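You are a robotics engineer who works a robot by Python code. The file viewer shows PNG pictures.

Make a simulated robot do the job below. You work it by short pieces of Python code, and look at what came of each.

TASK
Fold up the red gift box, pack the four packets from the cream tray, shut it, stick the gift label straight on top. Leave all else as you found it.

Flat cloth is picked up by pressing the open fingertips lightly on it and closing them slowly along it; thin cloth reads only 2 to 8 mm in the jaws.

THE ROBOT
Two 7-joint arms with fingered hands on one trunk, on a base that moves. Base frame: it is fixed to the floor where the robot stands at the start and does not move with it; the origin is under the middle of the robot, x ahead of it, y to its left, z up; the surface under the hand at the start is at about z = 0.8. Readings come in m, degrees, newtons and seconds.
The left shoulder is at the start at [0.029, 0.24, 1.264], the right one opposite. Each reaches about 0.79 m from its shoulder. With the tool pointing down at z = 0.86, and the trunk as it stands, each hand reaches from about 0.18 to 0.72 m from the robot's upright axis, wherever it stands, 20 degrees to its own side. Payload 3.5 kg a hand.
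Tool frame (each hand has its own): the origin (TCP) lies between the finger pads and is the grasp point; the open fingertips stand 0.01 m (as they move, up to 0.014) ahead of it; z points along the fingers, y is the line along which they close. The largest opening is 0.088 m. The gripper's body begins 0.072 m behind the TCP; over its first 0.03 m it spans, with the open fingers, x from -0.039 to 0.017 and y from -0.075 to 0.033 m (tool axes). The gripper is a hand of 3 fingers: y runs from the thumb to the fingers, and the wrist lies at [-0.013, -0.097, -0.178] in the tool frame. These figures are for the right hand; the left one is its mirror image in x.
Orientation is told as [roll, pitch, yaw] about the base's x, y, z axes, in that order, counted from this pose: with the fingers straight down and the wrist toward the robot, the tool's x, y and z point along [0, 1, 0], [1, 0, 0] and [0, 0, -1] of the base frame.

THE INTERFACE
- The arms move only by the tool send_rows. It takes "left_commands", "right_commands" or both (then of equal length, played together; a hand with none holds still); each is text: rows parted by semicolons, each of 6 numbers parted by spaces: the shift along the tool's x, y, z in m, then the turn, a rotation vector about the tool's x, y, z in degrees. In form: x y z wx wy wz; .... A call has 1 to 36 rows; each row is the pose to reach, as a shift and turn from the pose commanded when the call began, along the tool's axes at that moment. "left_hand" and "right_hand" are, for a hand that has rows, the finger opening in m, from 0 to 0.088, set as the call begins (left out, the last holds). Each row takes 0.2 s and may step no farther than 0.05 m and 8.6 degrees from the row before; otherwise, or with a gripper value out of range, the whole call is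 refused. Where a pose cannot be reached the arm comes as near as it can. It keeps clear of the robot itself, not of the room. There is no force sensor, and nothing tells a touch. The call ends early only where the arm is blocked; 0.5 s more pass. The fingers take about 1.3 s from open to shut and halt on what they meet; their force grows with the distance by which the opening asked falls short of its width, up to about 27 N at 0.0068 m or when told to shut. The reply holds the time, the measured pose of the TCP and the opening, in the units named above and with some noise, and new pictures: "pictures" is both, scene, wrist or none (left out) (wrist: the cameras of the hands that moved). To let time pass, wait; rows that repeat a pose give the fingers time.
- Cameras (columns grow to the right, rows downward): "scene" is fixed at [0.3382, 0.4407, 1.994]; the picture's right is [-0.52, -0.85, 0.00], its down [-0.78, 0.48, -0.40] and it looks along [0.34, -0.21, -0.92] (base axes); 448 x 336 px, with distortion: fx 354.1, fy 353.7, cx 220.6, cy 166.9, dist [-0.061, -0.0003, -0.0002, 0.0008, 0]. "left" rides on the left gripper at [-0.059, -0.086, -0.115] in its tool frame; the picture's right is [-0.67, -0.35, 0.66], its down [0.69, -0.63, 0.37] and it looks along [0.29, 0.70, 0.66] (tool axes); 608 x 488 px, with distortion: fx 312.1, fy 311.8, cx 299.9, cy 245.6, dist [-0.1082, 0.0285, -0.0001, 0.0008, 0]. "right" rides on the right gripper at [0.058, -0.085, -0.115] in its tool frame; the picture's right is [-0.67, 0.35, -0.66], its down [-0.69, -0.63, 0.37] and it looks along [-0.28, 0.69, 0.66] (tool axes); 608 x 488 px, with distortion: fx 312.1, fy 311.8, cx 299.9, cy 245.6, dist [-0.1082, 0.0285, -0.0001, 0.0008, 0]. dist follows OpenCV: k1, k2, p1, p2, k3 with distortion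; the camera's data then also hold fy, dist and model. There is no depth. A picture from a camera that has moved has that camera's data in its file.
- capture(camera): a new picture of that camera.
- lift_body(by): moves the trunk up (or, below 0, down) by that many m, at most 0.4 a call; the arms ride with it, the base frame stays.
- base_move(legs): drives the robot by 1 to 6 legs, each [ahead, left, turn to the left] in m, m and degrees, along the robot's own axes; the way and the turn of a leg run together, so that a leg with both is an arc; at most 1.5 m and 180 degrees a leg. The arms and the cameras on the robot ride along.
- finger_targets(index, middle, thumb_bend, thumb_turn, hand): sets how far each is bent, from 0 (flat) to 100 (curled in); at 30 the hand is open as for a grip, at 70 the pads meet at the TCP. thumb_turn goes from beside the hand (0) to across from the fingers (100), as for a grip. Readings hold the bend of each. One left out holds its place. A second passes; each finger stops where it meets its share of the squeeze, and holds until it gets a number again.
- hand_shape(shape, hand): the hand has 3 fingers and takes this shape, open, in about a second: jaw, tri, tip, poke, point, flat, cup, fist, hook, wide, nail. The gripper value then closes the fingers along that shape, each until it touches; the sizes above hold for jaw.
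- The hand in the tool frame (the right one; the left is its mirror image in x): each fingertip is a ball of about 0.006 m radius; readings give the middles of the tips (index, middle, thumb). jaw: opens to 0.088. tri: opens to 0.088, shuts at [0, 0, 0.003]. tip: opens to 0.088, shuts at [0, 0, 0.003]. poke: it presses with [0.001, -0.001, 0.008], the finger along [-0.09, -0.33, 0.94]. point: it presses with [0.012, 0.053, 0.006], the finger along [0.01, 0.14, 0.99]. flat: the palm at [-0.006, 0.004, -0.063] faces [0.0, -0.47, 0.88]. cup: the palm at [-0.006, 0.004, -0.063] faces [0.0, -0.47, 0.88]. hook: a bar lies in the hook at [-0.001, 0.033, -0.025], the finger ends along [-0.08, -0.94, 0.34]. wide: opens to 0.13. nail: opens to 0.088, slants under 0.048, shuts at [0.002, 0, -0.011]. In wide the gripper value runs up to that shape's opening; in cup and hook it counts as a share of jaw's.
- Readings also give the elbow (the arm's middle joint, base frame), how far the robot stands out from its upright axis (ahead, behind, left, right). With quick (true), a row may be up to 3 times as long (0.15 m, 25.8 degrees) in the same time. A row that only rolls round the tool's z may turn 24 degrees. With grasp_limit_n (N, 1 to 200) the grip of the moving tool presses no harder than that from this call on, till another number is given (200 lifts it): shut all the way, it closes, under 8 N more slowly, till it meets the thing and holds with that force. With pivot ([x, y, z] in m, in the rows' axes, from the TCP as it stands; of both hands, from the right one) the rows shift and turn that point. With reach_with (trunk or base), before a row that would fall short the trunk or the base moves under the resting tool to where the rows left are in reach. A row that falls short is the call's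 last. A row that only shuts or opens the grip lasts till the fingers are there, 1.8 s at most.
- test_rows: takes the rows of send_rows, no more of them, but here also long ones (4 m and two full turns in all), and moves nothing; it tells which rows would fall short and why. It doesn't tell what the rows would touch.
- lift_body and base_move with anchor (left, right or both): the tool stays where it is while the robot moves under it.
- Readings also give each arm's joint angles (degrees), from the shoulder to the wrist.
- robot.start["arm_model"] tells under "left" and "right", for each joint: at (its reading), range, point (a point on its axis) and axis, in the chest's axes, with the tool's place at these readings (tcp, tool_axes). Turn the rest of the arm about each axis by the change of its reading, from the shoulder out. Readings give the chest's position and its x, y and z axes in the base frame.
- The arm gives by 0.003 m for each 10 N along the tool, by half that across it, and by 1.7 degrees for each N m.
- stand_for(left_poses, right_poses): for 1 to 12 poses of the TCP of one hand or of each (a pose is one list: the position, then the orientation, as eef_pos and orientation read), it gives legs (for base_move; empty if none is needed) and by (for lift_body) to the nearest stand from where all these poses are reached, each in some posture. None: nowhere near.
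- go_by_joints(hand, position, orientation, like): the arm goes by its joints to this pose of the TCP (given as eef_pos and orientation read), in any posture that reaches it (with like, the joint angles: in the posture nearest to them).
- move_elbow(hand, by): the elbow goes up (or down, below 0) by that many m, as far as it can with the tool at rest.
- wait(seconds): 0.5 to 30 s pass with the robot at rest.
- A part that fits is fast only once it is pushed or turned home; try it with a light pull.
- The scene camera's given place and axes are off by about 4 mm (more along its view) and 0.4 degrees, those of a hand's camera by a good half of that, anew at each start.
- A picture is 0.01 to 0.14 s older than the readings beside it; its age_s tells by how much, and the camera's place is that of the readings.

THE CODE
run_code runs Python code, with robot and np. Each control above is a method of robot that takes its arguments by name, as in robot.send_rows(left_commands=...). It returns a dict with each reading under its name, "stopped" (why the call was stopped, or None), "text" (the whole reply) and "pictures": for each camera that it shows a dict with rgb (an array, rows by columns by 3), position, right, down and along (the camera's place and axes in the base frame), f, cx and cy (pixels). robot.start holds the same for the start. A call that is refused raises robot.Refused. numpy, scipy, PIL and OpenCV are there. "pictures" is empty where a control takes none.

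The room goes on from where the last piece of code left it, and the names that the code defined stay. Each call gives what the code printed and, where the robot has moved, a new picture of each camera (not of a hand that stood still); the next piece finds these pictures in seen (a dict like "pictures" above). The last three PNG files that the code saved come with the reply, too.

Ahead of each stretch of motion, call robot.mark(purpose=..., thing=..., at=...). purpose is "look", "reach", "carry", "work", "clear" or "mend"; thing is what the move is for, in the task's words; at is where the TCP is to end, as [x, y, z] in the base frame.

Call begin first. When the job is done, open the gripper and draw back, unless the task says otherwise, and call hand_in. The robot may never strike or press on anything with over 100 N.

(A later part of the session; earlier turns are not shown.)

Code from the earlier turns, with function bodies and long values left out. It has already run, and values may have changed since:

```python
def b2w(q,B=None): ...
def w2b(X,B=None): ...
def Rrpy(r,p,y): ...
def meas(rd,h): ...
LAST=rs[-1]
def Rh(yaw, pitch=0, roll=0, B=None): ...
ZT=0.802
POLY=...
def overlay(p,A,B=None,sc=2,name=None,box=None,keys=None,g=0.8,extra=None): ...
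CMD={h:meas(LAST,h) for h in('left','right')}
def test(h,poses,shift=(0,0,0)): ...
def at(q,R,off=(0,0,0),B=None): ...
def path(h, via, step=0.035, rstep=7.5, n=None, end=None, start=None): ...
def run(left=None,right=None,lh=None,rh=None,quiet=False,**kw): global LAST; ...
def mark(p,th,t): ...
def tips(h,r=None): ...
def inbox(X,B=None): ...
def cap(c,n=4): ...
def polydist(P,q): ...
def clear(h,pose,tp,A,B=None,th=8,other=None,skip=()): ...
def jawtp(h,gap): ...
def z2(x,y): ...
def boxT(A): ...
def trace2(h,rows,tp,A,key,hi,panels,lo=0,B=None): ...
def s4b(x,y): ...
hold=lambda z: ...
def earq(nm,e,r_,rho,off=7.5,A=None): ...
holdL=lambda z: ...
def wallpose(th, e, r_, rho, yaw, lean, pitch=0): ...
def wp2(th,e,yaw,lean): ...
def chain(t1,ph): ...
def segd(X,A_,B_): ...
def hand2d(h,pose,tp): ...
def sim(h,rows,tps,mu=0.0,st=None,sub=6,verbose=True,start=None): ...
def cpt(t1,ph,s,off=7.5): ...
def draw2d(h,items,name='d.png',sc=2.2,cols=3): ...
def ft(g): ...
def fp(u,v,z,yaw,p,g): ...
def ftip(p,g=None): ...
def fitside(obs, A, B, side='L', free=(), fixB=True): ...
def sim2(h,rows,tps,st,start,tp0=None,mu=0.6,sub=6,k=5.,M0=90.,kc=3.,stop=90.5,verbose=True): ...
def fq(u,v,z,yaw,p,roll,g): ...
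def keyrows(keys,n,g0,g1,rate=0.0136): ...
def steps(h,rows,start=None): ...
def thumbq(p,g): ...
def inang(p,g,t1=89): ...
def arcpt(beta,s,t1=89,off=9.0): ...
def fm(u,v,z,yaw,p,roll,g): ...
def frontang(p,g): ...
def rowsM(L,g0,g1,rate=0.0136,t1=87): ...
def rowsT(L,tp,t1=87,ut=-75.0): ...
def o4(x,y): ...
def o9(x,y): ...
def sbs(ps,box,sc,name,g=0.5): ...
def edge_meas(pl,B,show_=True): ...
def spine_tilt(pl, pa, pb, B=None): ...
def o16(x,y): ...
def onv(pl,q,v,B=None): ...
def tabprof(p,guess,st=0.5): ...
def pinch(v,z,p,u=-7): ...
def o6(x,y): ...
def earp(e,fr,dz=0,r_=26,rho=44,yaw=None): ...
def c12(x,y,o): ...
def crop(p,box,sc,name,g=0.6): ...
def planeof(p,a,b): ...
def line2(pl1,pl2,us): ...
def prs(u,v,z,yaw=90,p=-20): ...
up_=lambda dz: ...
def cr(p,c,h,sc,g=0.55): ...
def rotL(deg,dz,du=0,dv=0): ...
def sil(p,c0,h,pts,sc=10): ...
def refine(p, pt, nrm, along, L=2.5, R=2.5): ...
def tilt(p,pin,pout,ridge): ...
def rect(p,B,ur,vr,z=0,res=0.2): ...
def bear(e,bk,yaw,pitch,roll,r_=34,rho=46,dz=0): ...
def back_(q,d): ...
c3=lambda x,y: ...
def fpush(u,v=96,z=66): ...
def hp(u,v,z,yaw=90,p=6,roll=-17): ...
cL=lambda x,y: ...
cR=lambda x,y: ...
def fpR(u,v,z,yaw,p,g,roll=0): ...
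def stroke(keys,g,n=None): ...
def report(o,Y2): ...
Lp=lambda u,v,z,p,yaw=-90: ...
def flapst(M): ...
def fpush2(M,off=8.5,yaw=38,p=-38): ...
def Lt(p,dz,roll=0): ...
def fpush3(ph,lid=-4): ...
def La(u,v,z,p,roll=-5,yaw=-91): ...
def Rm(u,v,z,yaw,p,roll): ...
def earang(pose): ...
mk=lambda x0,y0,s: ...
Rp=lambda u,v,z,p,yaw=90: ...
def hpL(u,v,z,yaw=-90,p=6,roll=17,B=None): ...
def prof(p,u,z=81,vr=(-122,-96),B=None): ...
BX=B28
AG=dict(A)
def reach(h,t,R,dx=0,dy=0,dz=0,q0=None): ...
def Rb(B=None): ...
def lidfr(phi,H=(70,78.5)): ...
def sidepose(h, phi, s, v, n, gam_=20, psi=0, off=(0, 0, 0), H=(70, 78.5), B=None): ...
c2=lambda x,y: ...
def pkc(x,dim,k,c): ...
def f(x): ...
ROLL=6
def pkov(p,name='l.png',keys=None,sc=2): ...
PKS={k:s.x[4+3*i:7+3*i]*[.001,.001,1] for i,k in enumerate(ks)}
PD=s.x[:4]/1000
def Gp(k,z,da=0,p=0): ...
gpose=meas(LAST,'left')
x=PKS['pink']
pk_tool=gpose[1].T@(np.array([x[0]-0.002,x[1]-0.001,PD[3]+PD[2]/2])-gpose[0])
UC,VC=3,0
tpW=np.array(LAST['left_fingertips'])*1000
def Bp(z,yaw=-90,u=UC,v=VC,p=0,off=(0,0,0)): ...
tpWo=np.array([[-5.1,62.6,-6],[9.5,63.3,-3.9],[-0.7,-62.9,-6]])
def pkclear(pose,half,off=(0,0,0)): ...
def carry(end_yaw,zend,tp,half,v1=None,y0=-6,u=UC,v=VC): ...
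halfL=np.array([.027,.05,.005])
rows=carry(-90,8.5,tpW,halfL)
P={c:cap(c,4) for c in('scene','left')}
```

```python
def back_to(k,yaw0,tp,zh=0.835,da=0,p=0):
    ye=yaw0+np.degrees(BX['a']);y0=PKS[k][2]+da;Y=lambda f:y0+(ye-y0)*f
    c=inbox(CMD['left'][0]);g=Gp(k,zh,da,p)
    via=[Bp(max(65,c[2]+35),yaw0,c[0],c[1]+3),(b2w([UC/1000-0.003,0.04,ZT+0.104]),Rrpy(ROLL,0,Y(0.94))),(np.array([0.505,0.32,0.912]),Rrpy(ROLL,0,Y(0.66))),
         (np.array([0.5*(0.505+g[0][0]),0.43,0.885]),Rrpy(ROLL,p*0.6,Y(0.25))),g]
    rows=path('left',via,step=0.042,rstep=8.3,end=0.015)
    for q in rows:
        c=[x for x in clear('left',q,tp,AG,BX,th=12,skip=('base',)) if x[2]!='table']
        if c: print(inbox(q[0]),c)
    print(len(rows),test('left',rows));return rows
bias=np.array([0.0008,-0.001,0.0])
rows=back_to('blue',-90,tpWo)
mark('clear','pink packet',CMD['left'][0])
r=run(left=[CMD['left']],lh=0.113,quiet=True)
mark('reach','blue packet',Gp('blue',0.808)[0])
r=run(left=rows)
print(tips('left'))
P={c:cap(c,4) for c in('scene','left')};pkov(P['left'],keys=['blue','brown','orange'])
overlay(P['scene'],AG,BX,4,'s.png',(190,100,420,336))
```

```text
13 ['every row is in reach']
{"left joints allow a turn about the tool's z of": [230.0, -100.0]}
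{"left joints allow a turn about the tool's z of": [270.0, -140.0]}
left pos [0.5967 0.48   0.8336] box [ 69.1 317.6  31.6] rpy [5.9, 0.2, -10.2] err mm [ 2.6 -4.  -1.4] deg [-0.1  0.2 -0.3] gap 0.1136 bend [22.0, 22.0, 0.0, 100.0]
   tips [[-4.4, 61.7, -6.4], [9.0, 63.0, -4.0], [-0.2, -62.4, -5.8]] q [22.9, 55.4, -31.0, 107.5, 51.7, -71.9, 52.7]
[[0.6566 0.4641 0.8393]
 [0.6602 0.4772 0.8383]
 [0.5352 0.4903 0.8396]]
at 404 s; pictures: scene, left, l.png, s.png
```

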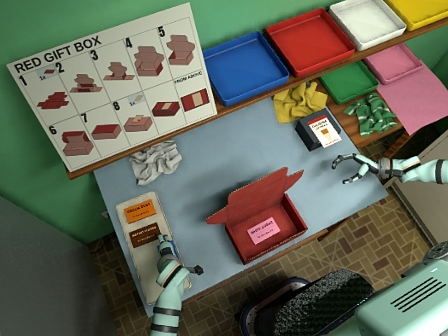

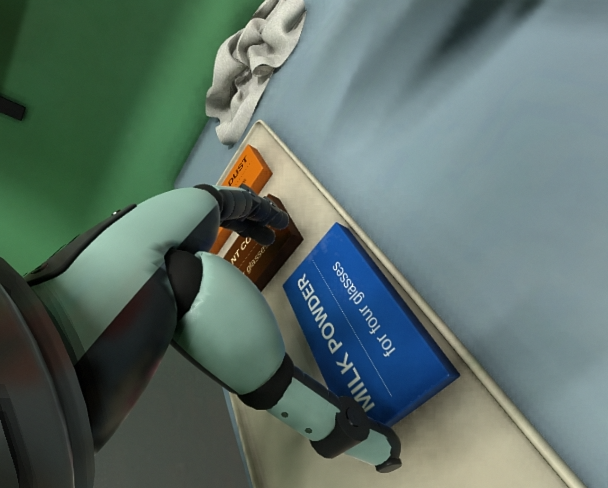

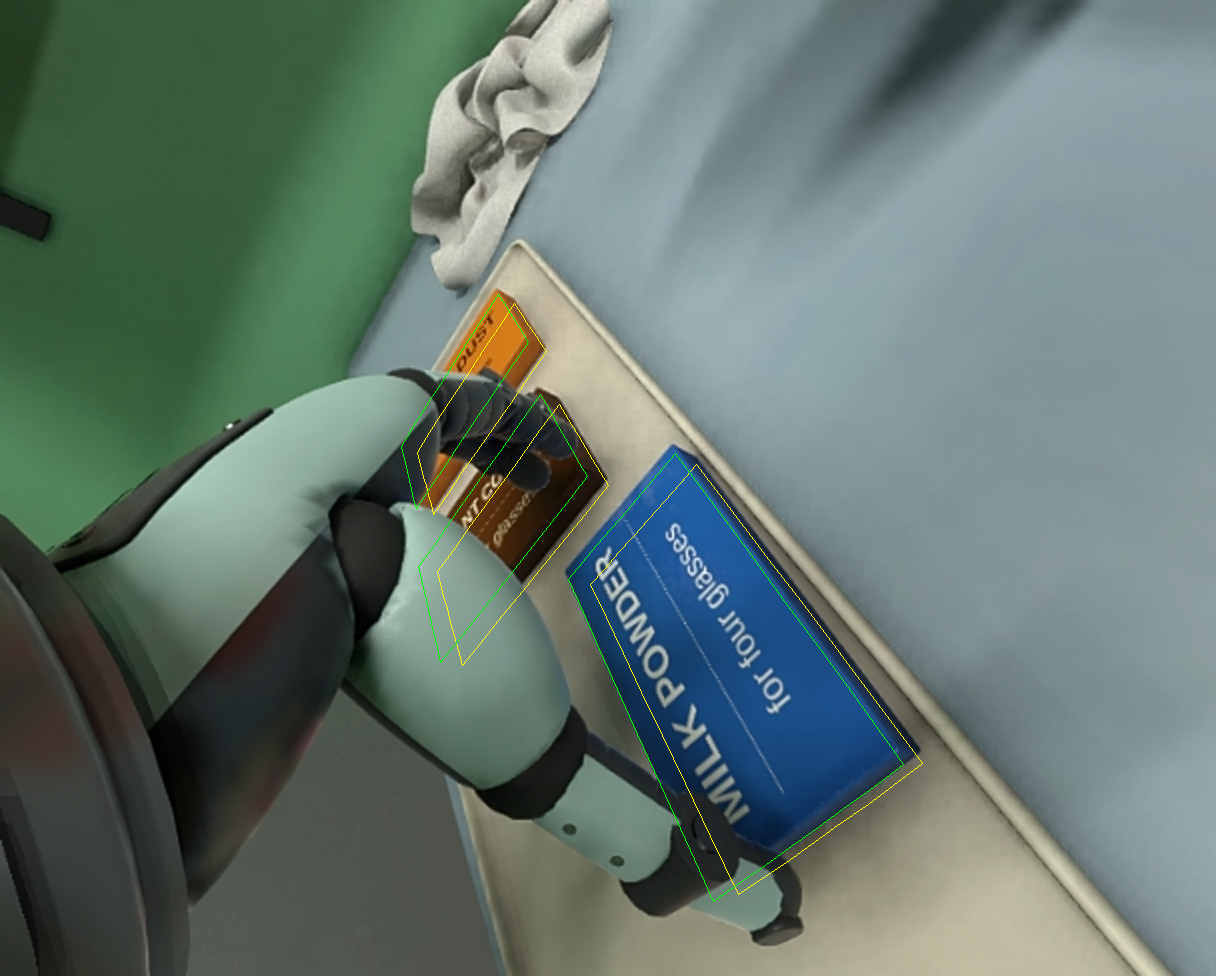

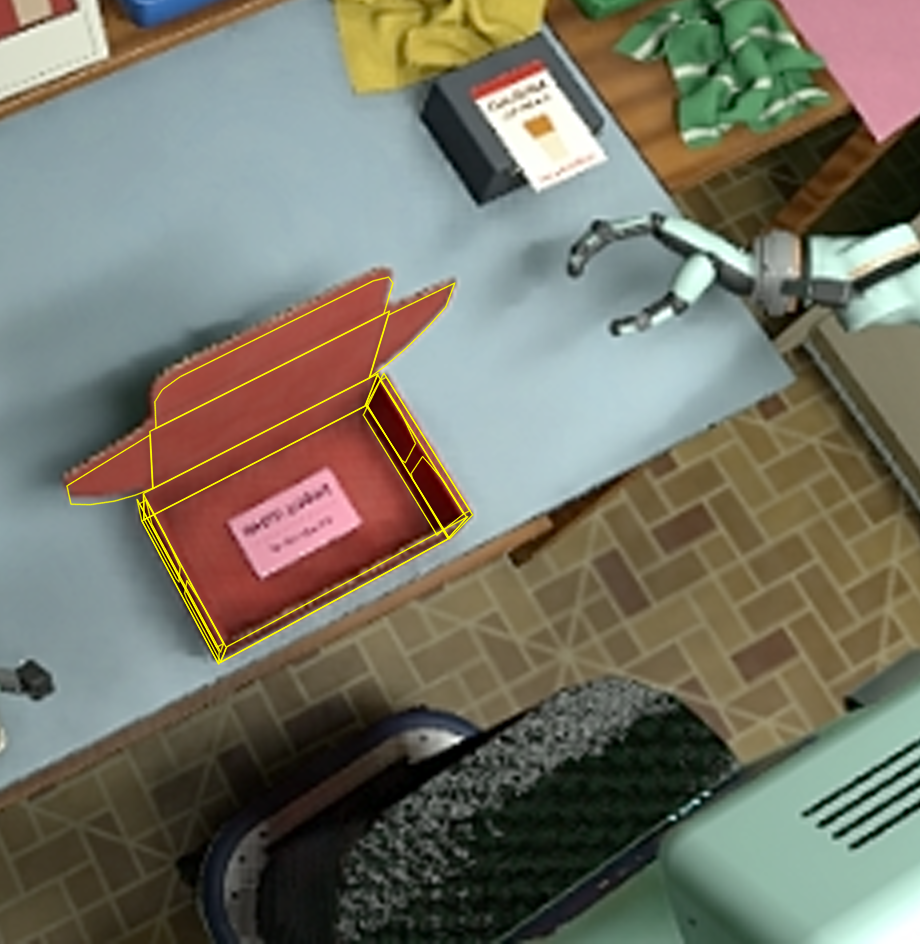

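```python
bias=np.array([-0.0003,-0.0015,0.0])
rows=[Gp('blue',z) for z in(0.822,0.813,0.8085)]
r=run(left=rows)
r=run(left=[rows[-1]],lh=0.0)
print(tips('left'))
mark('carry','blue packet',Bp(17)[0])
r=run(left=[Gp('blue',z) for z in(0.815,0.826,0.84)])
P={c:cap(c,4) for c in('left',)};pkov(P['left'],keys=['blue','brown','orange'])
```

```text
{"left joints allow a turn about the tool's z of": [260.0, -150.0]}
left pos [0.5969 0.4811 0.8085] box [ 69.2 318.7   6.5] rpy [6.1, -0.3, -9.7] err mm [ 1.7 -3.4  0. ] deg [ 0.  -0.3  0.2] gap 0.1136 bend [22.0, 22.0, 0.0, 100.0]
   tips [[-4.4, 61.7, -6.4], [9.0, 63.0, -4.0], [-0.2, -62.4, -5.8]] q [21.3, 53.3, -31.9, 104.2, 47.3, -67.5, 51.1]
{"left joints allow a turn about the tool's z of": [260.0, -150.0]}
left pos [0.5984 0.4824 0.8102] box [ 70.6 320.1   8.2] rpy [6.1, -0.8, -9.8] err mm [ 3.2 -2.1  1.7] deg [-0.  -0.8  0.1] gap 0.1007 bend [26.0, 27.0, 0.0, 99.0]
   tips [[-4.9, 55.6, -2.1], [9.1, 55.1, 1.9], [-0.1, -59.0, -3.1]] q [21.2, 53.4, -31.7, 104.5, 46.9, -67.3, 51.1]
[[0.6523 0.4679 0.8125]
 [0.6543 0.4821 0.81  ]
 [0.5402 0.492  0.8124]]
{"left joints allow a turn about the tool's z of": [270.0, -150.0]}
left pos [0.5961 0.4836 0.8397] box [ 68.2 321.1  37.7] rpy [6.0, -0.2, -9.7] err mm [ 0.9 -0.9 -0.3] deg [-0.  -0.2  0.2] gap 0.0966 bend [29.0, 28.0, 15.0, 97.0]
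   tips [[-5.4, 52.8, 0.4], [10.8, 51.5, 2.6], [-0.1, -54.8, -1.2]] q [22.5, 56.2, -30.1, 108.4, 52.1, -72.1, 53.1]
at 407 s; pictures: scene, left, l.png
```

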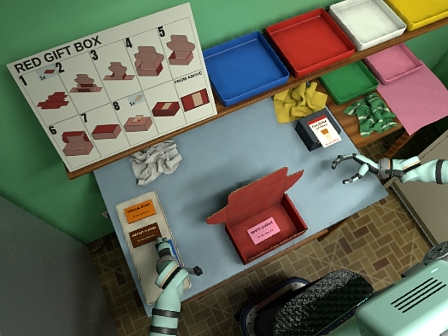

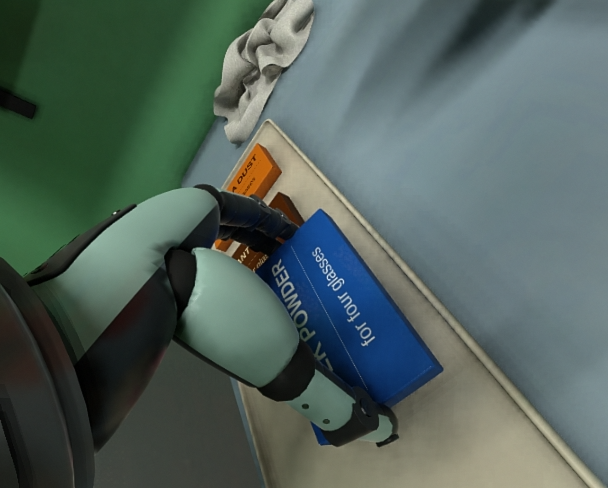

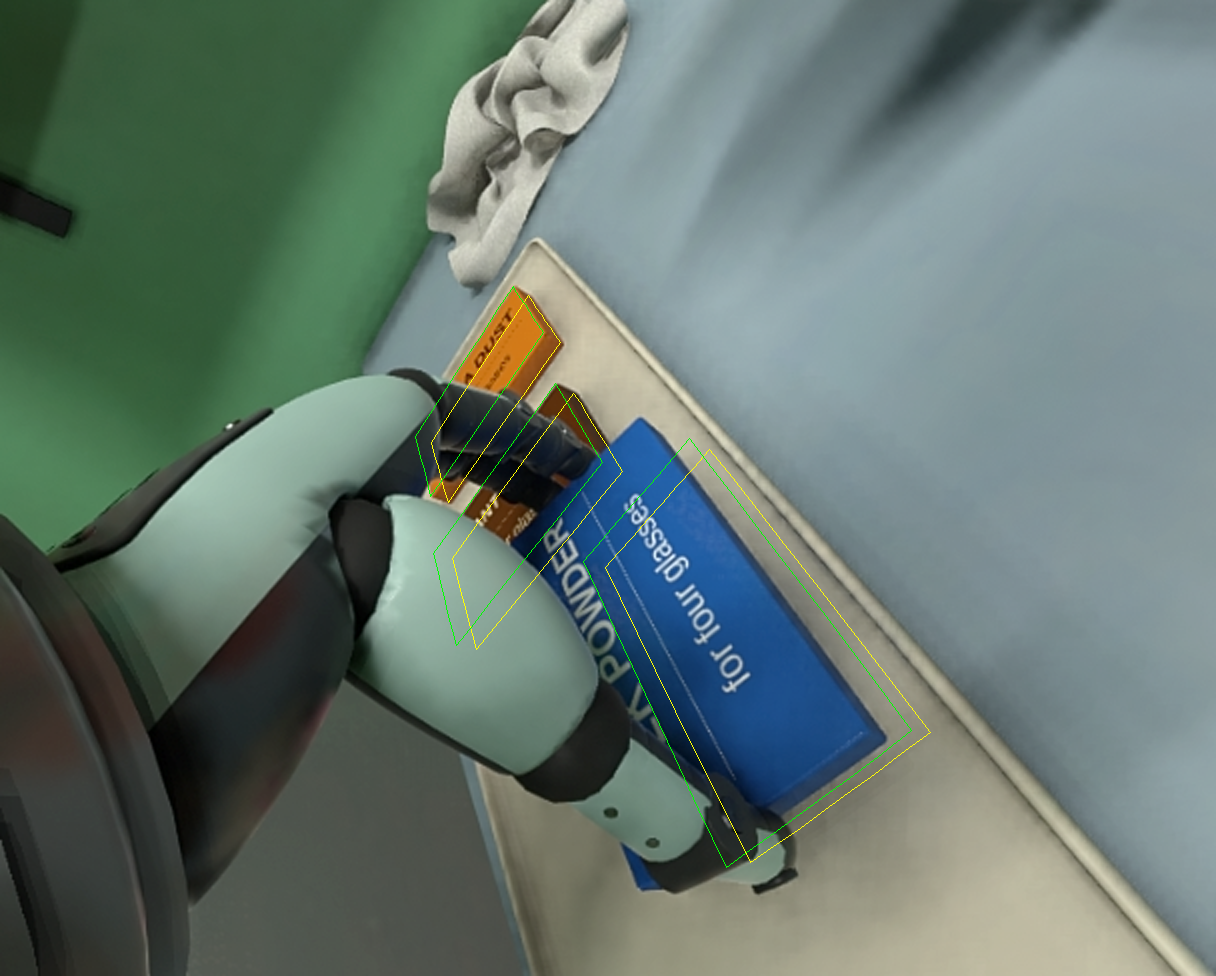

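```python
def carry(end_yaw,zend,tp,half,v1=None,y0=-6,u=UC,v=VC,first=(0.535,0.44,0.895),p0=0):
    ye=end_yaw+np.degrees(BX['a']);Y=lambda f:y0+(ye-y0)*f
    via=(v1 or [])+[(np.array(first),Rrpy(ROLL,p0,Y(0.33))),(np.array([0.505,0.32,0.918]),Rrpy(ROLL,p0,Y(0.68))),(b2w([u/1000-0.003,v/1000+0.04,ZT+0.11]),Rrpy(ROLL,p0,Y(0.94))),Bp(max(70,zend+35),end_yaw,u,v+4,p0),Bp(zend,end_yaw,u,v,p0)]
    rows=path('left',via,step=0.04,rstep=8.3,end=0.008)
    for p in rows:
        c=[x for x in clear('left',p,tp,AG,BX,th=12,skip=('base',)) if x[2]!='table'];k=pkclear(p,half)
        if c or k[0]<15: print(inbox(p[0]),c,k)
    print(len(rows),test('left',rows));return rows
rows=carry(-90,17.5,tpW,halfL,y0=-10,u=UC+2.5,first=(0.545,0.42,0.89))
r=run(left=rows)
print(inbox(tips('left')))
P={c:cap(c,4) for c in('scene','left')}
overlay(P['left'],AG,BX,2,'l.png',g=0.8)
```

```text
15 ['every row is in reach']
{"left joints allow a turn about the tool's z of": [230.0, -100.0]}
left pos [0.5117 0.1666 0.8235] box [ 5.6 -0.9 21.5] rpy [6.1, 0.1, -94.0] err mm [ 0.1 -0.9  4. ] deg [ 0.1 -0.1 -0.1] gap 0.095 bend [29.0, 29.0, 18.0, 97.0]
   tips [[-4.3, 52.5, -0.1], [9.9, 51.3, 3.3], [-0.6, -55.6, -0.8]] q [45.0, 29.0, -55.2, 98.4, 82.9, -70.7, -14.9]
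[[  1.3 -53.4  21.1]
 [ 15.8 -52.2  19.2]
 [  5.1  54.7  22.3]]
at 411 s; pictures: scene, left, l.png
```

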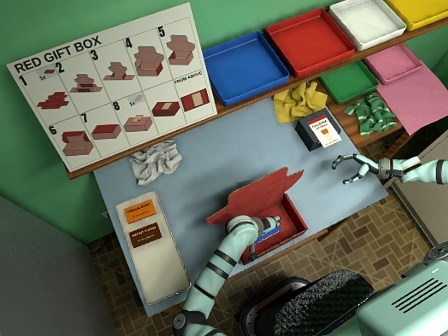

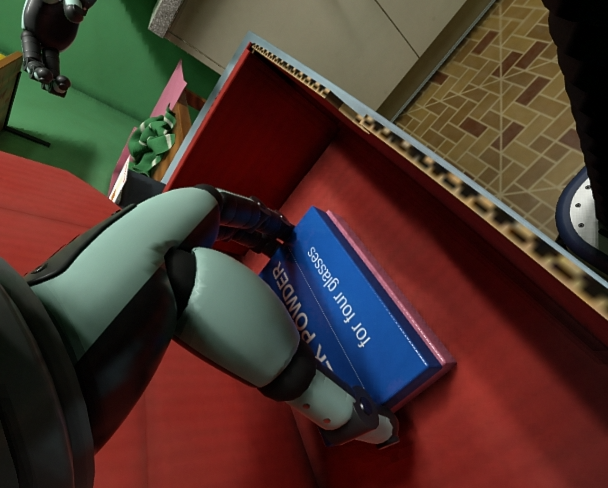

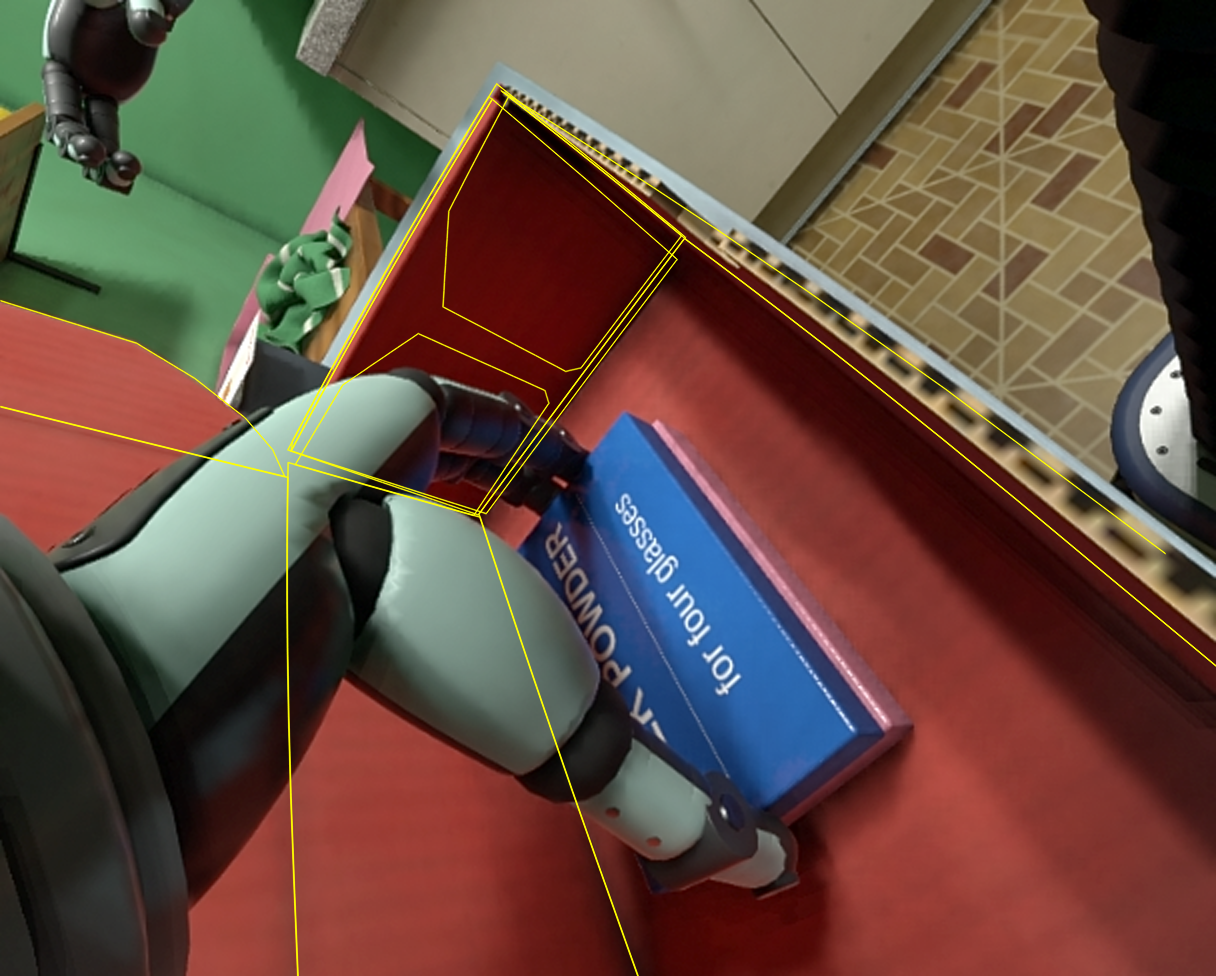

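```python
bias=np.array([0.001,-0.002,0.0])
tp70=jawtp('left',0.072)
rows=back_to('brown',-90,tpWo,da=-90)
mark('clear','blue packet',CMD['left'][0])
r=run(left=[Bp(20,-90,UC+2.5,0)],lh=0.113,quiet=True)
mark('reach','brown packet',Gp('brown',0.811,-90)[0])
r=run(left=rows[:3],quiet=True)
r=run(left=rows[3:],lh=0.072)
print(tips('left'))
P={c:cap(c,4) for c in('scene','left')};pkov(P['left'],keys=['brown','orange'])
overlay(P['scene'],AG,BX,4,'s.png',(190,100,420,336))
```

```text
[ 28.9 220.1  98.8] [(4, 'middle', 'flapL', (208, 185, -3)), (7, 'index', 'flapL', (193, 177, 11))]
14 ['every row is in reach']
{"left joints allow a turn about the tool's z of": [220.0, -100.0]}
{"left joints allow a turn about the tool's z of": [240.0, -120.0]}
{"left joints allow a turn about the tool's z of": [70.0, -120.0]}
left pos [0.7013 0.5173 0.8331] box [170.9 361.9  31.1] rpy [6.2, 0.1, -9.3] err mm [ 0.1 -1.8 -1.9] deg [ 0.2  0.1 -0. ] gap 0.0738 bend [37.0, 37.0, 37.0, 98.0]
   tips [[-5.7, 41.2, 3.0], [9.1, 41.5, 3.1], [-0.4, -43.5, 3.9]] q [38.6, 49.4, -33.7, 79.0, 59.0, -62.6, 34.3]
[[0.7411 0.5054 0.8294]
 [0.7438 0.5199 0.8309]
 [0.6584 0.5244 0.8293]]
at 417 s; pictures: scene, left, l.png, s.png
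```

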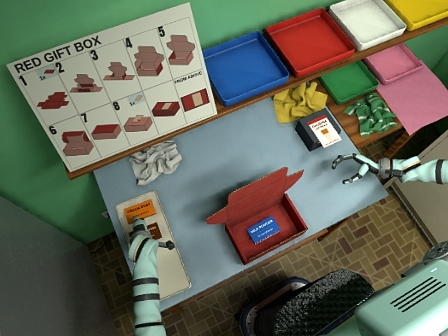

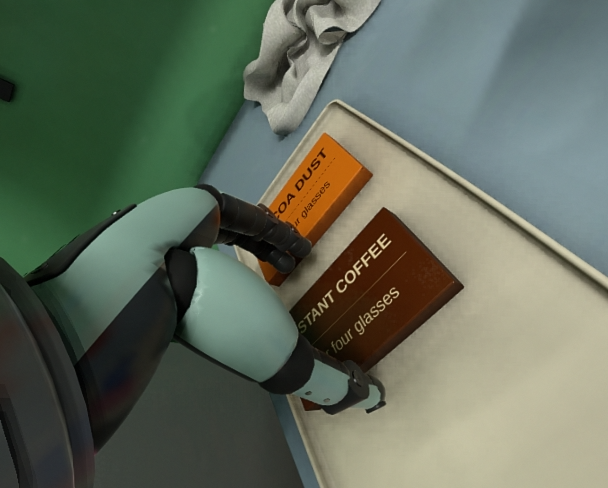

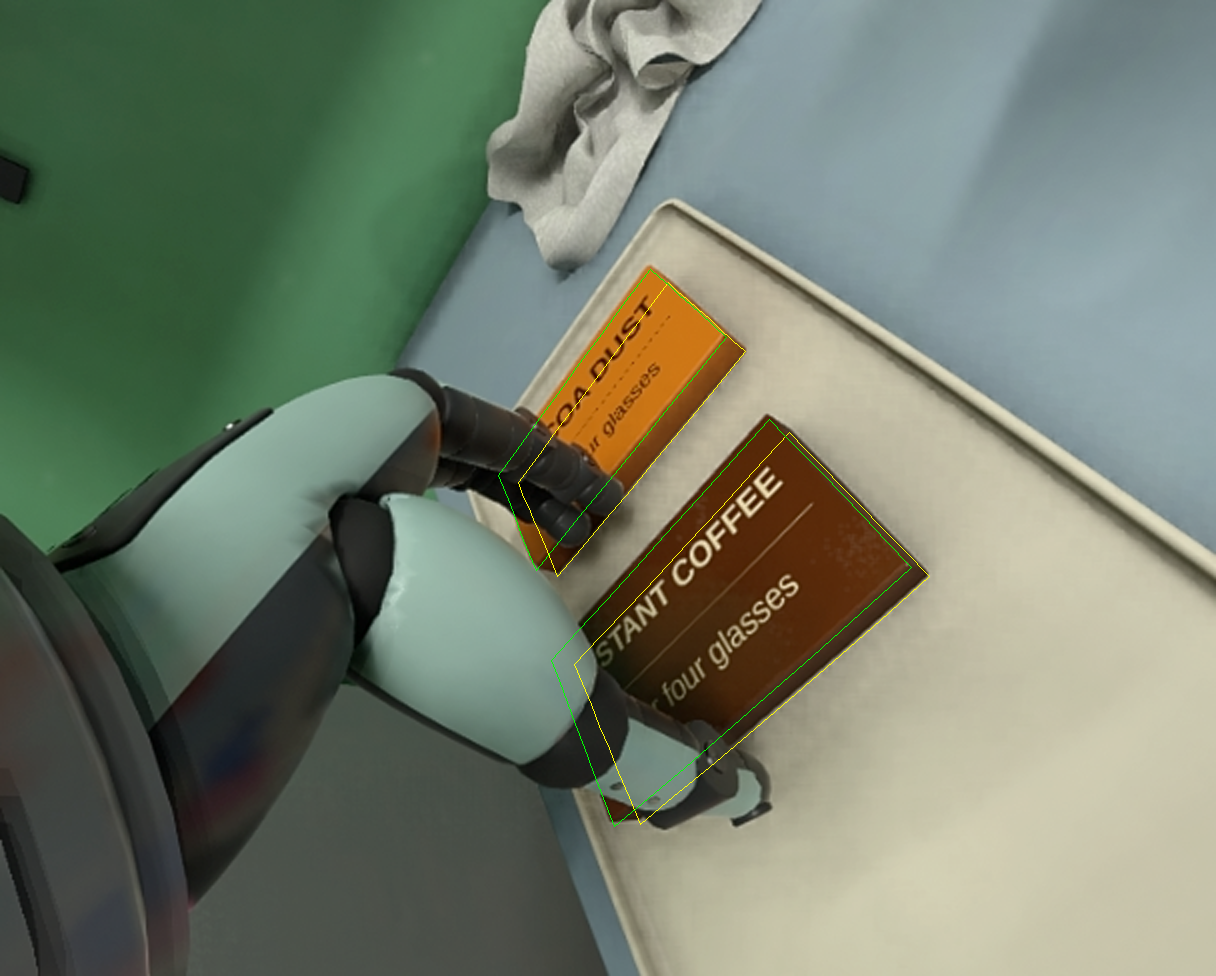

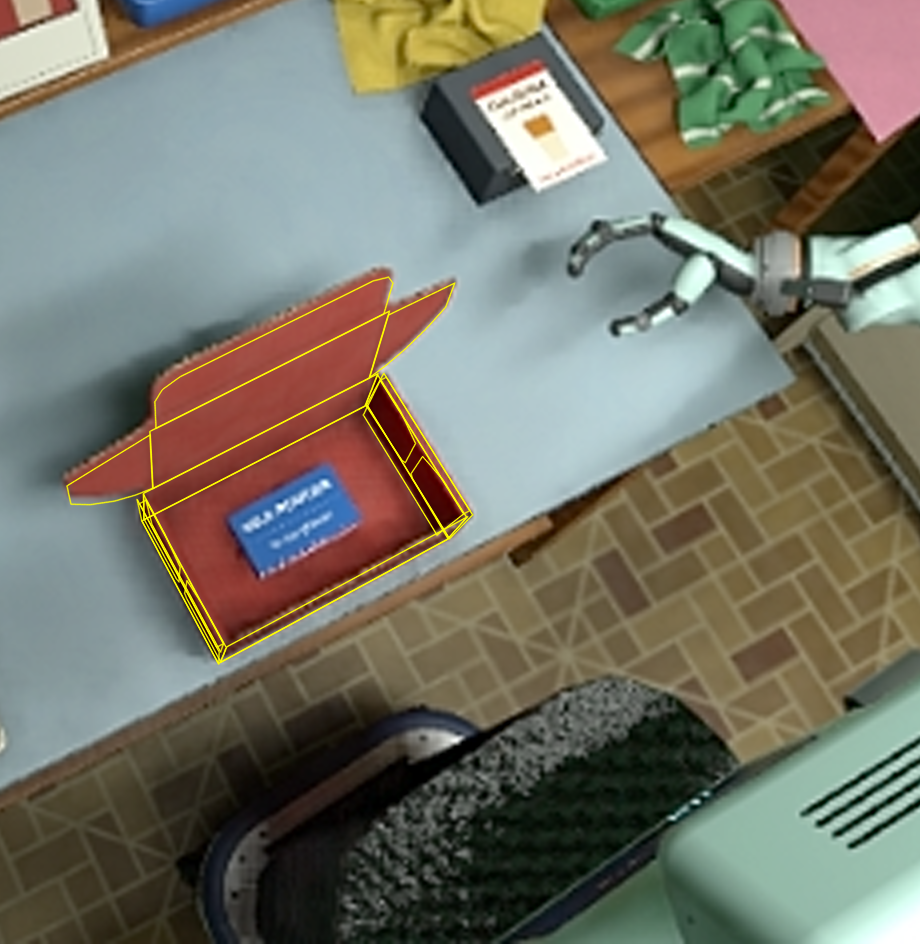

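```python
bias=np.array([-0.0005,-0.0015,0.0])
rows=[Gp('brown',z,-90) for z in(0.824,0.8175,0.8145)]
r=run(left=rows);print(tips('left'))
r=run(left=[rows[-1]],lh=0.0);print(tips('left'))
gpose=meas(LAST,'left')
mark('carry','brown packet',Bp(30,0)[0])
r=run(left=[Gp('brown',z,-90) for z in(0.821,0.832)]+[(Gp('brown',0.848,-90)[0]+[-0.008,-0.002,0],Gp('brown',0.848,-90)[1])])
P={c:cap(c,4) for c in('left',)};pkov(P['left'],keys=['brown','orange'])
tpB=np.array(LAST['left_fingertips'])*1000;halfW=np.array([.05,.027,.005])
rowsC=carry(0,32.0,tpB,halfW,y0=-9,u=UC+1.5,v1=[(np.array([0.62,0.485,0.882]),Rrpy(ROLL,0,-8))],first=(0.535,0.41,0.906))
print(clear('left',rowsC[-1],tp70,AG,BX,th=15,skip=('base',)))
```

```text
{"left joints allow a turn about the tool's z of": [60.0, -110.0]}
left pos [0.7051 0.518  0.8144] box [174.6 362.9  12.4] rpy [6.2, 0.1, -9.3] err mm [ 2.4 -0.6 -0.1] deg [ 0.2  0.1 -0. ] gap 0.0738 bend [37.0, 37.0, 37.0, 98.0]
   tips [[-5.7, 41.2, 3.0], [9.1, 41.5, 3.1], [-0.4, -43.5, 3.9]] q [38.3, 47.5, -34.4, 75.6, 57.1, -59.3, 32.3]
[[0.7449 0.5061 0.8107]
 [0.7476 0.5206 0.8122]
 [0.6622 0.5251 0.8106]]
{"left joints allow a turn about the tool's z of": [60.0, -110.0]}
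left pos [0.7052 0.5177 0.8149] box [174.8 362.6  12.9] rpy [6.2, 0.0, -9.3] err mm [ 2.5 -0.9  0.4] deg [ 0.2 -0.  -0. ] gap 0.0553 bend [47.0, 47.0, 43.0, 99.0]
   tips [[-4.4, 31.0, 2.6], [9.1, 31.5, 3.9], [0.0, -35.8, 3.1]] q [38.3, 47.5, -34.4, 75.7, 57.0, -59.2, 32.4]
[[0.7351 0.5087 0.8118]
 [0.7378 0.522  0.812 ]
 [0.6699 0.5238 0.8118]]
{"left joints allow a turn about the tool's z of": [80.0, -120.0]}
left pos [0.6961 0.516  0.8491] box [165.8 360.3  47.1] rpy [6.2, 0.1, -9.3] err mm [ 1.4 -0.6  1.1] deg [ 0.2  0.1 -0. ] gap 0.0482 bend [51.0, 50.0, 47.0, 99.0]
   tips [[-5.3, 26.6, 3.2], [9.5, 27.6, 2.7], [0.6, -34.8, 1.9]] q [38.1, 51.0, -32.9, 82.6, 60.1, -65.3, 36.6]
[ 4.6  1.8 57.4] [(12, 'middle', 'lid', (153, 9, 20))] (38, 'back')
[ 4.6  0.3 42. ] [(11, 'middle', 'back', (138, 7, 19))] (37, 'back')
[ 4.5 -0.  32. ] [(11, 'middle', 'back', (128, 7, 19))] (37, 'back')
15 ['every row is in reach']
[(5, 'middle', 'back', (132, 6, 13)), (10, 'middle', 'lid', (132, 6, 12))]
at 421 s; pictures: scene, left, l.png
```

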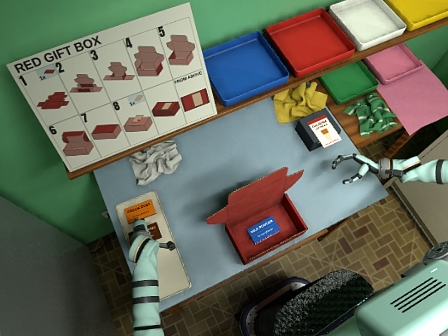

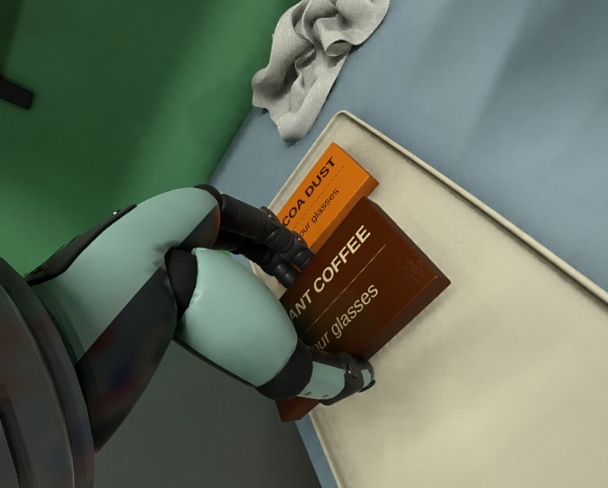

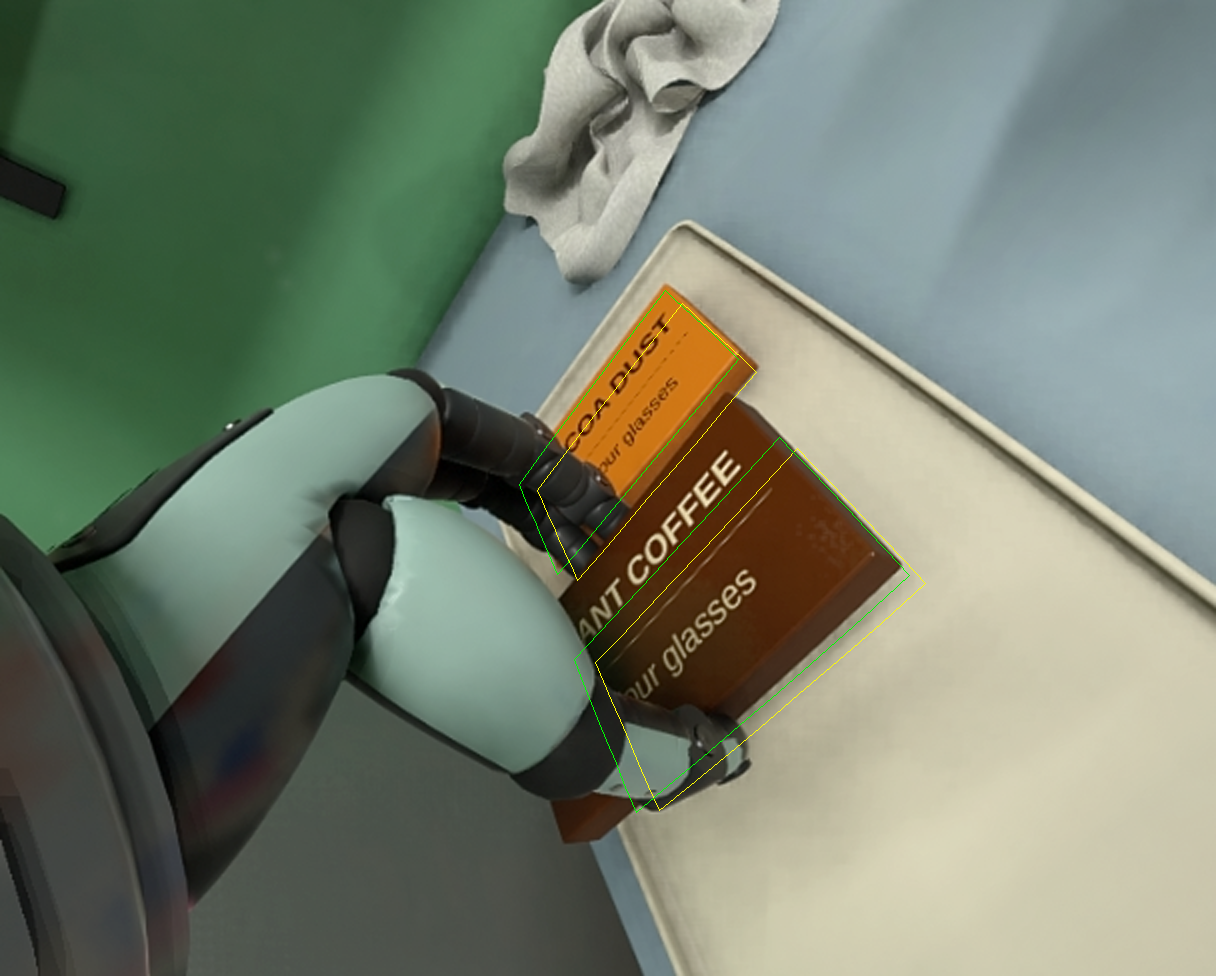

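```python
rowsC=carry(0,32.0,tpB,halfW,y0=-9,u=UC+2,v1=[(np.array([0.62,0.485,0.882]),Rrpy(ROLL,0,-8))],first=(0.535,0.41,0.906))
r=run(left=rowsC)
print(inbox(tips('left')))
P={c:cap(c,4) for c in('scene','left')}
overlay(P['left'],AG,BX,2,'l.png',g=0.8)
```

```text
[ 5.1  1.8 57.4] [(11, 'middle', 'lid', (153, 9, 19))] (37, 'back')
[ 5.1  0.3 42. ] [(10, 'middle', 'back', (138, 7, 18)), (12, 'middle', 'lid', (137, 7, 18))] (37, 'back')
[ 5. -0. 32.] [(10, 'middle', 'back', (128, 7, 18))] (36, 'back')
15 ['every row is in reach']
{"left joints allow a turn about the tool's z of": [320.0, -40.0]}
left pos [0.513  0.1654 0.8365] box [ 7.  -2.  34.5] rpy [6.0, -0.2, -4.0] err mm [ 1.9 -2.1  2.5] deg [-0.  -0.2 -0.1] gap 0.0478 bend [51.0, 50.0, 48.0, 99.0]
   tips [[-5.3, 26.6, 3.2], [9.5, 27.6, 2.7], [0.4, -34.7, 1.6]] q [44.7, 15.9, -64.1, 106.2, 47.1, -122.2, 112.6]
[[ 33.6  -7.   30.9]
 [ 34.6   7.7  32.9]
 [-27.7  -1.4  32.8]]
at 424 s; pictures: scene, left, l.png
```

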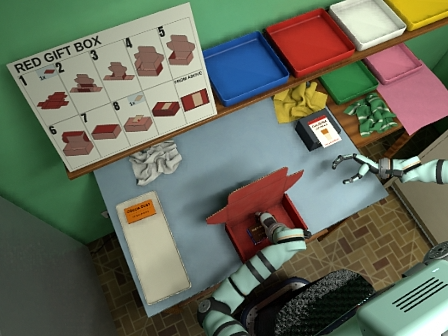

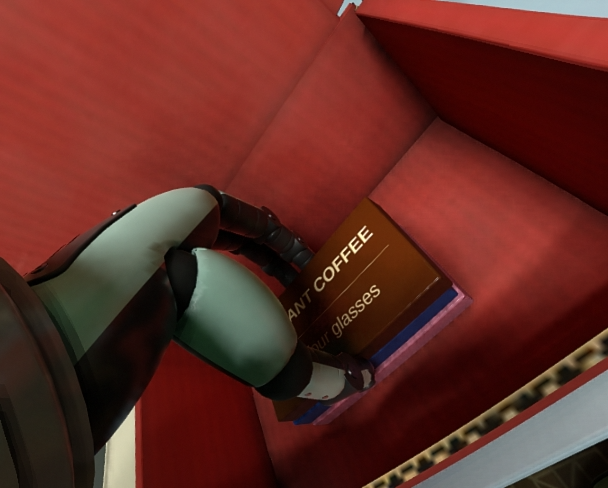

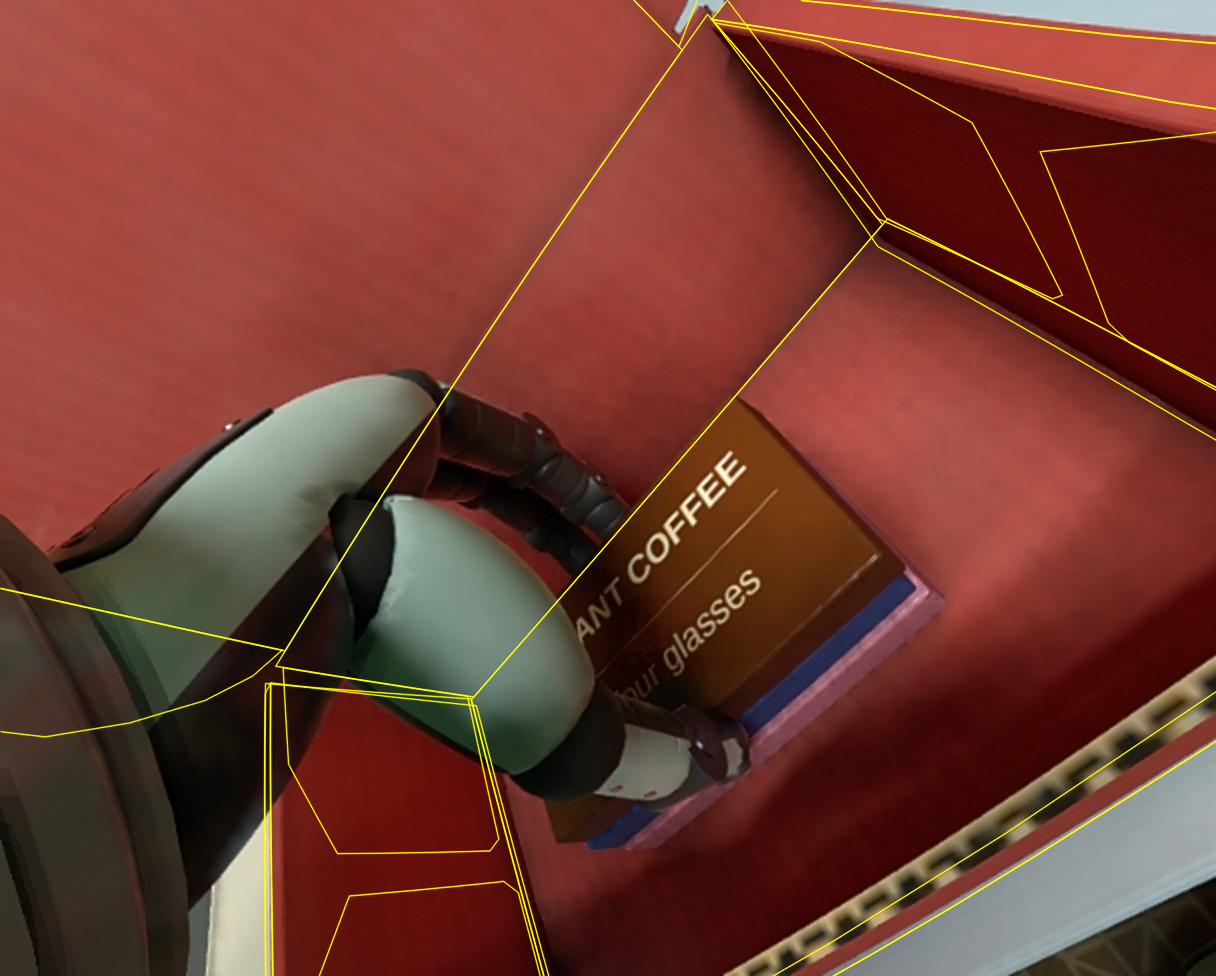

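```python
bias=np.array([0.001,-0.001,0.0])
g=Gp('orange',0.835,-90)
via=[Bp(65,0,0,2),Bp(104,0,-6,35),(np.array([0.505,0.31,0.912]),Rrpy(ROLL,0,-6)),(np.array([0.555,0.42,0.9]),Rrpy(ROLL,0,-7)),(np.array([0.70,0.485,0.868]),Rrpy(ROLL,0,-8)),g]
rows=path('left',via,step=0.042,end=0.015,start=Bp(34,0,2,0))
bad=False
for q in rows:
    c=[x for x in clear('left',q,tp70,AG,BX,th=8,skip=('base',)) if x[2]!='table']
    if c: print(inbox(q[0]),c);bad=bad or c[0][0]<5
t_=test('left',rows+[Gp('orange',0.8145,-90)]);print(len(rows),t_)
if not bad and 'every' in t_[0]:
    mark('clear','brown packet',CMD['left'][0])
    r=run(left=[Bp(34,0,2,0)],lh=0.07,quiet=True)
    mark('reach','orange packet',Gp('orange',0.8145,-90)[0])
    r=run(left=rows)
    print(tips('left'))
    P={c:cap(c,4) for c in('scene','left')};pkov(P['left'],keys=['orange'])
    overlay(P['scene'],AG,BX,4,'s.png',(190,100,420,336))
```

```text
15 ['every row is in reach']
{"left joints allow a turn about the tool's z of": [320.0, -40.0]}
{"left joints allow a turn about the tool's z of": [20.0, -70.0]}
left pos [0.7837 0.4951 0.8329] box [254.6 345.4  30.9] rpy [6.0, 0.1, -9.2] err mm [-1.3 -1.7 -2.1] deg [ 0.   0.1 -0.1] gap 0.0686 bend [38.0, 38.0, 39.0, 98.0]
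   tips [[-4.6, 40.9, 2.8], [8.9, 41.7, 2.6], [-0.3, -42.0, 1.6]] q [54.6, 36.7, -37.1, 48.7, 61.3, -54.9, 19.7]
[[0.8234 0.4843 0.8296]
 [0.8263 0.4974 0.8312]
 [0.7422 0.5017 0.8314]]
at 429 s; pictures: scene, left, l.png, s.png
```

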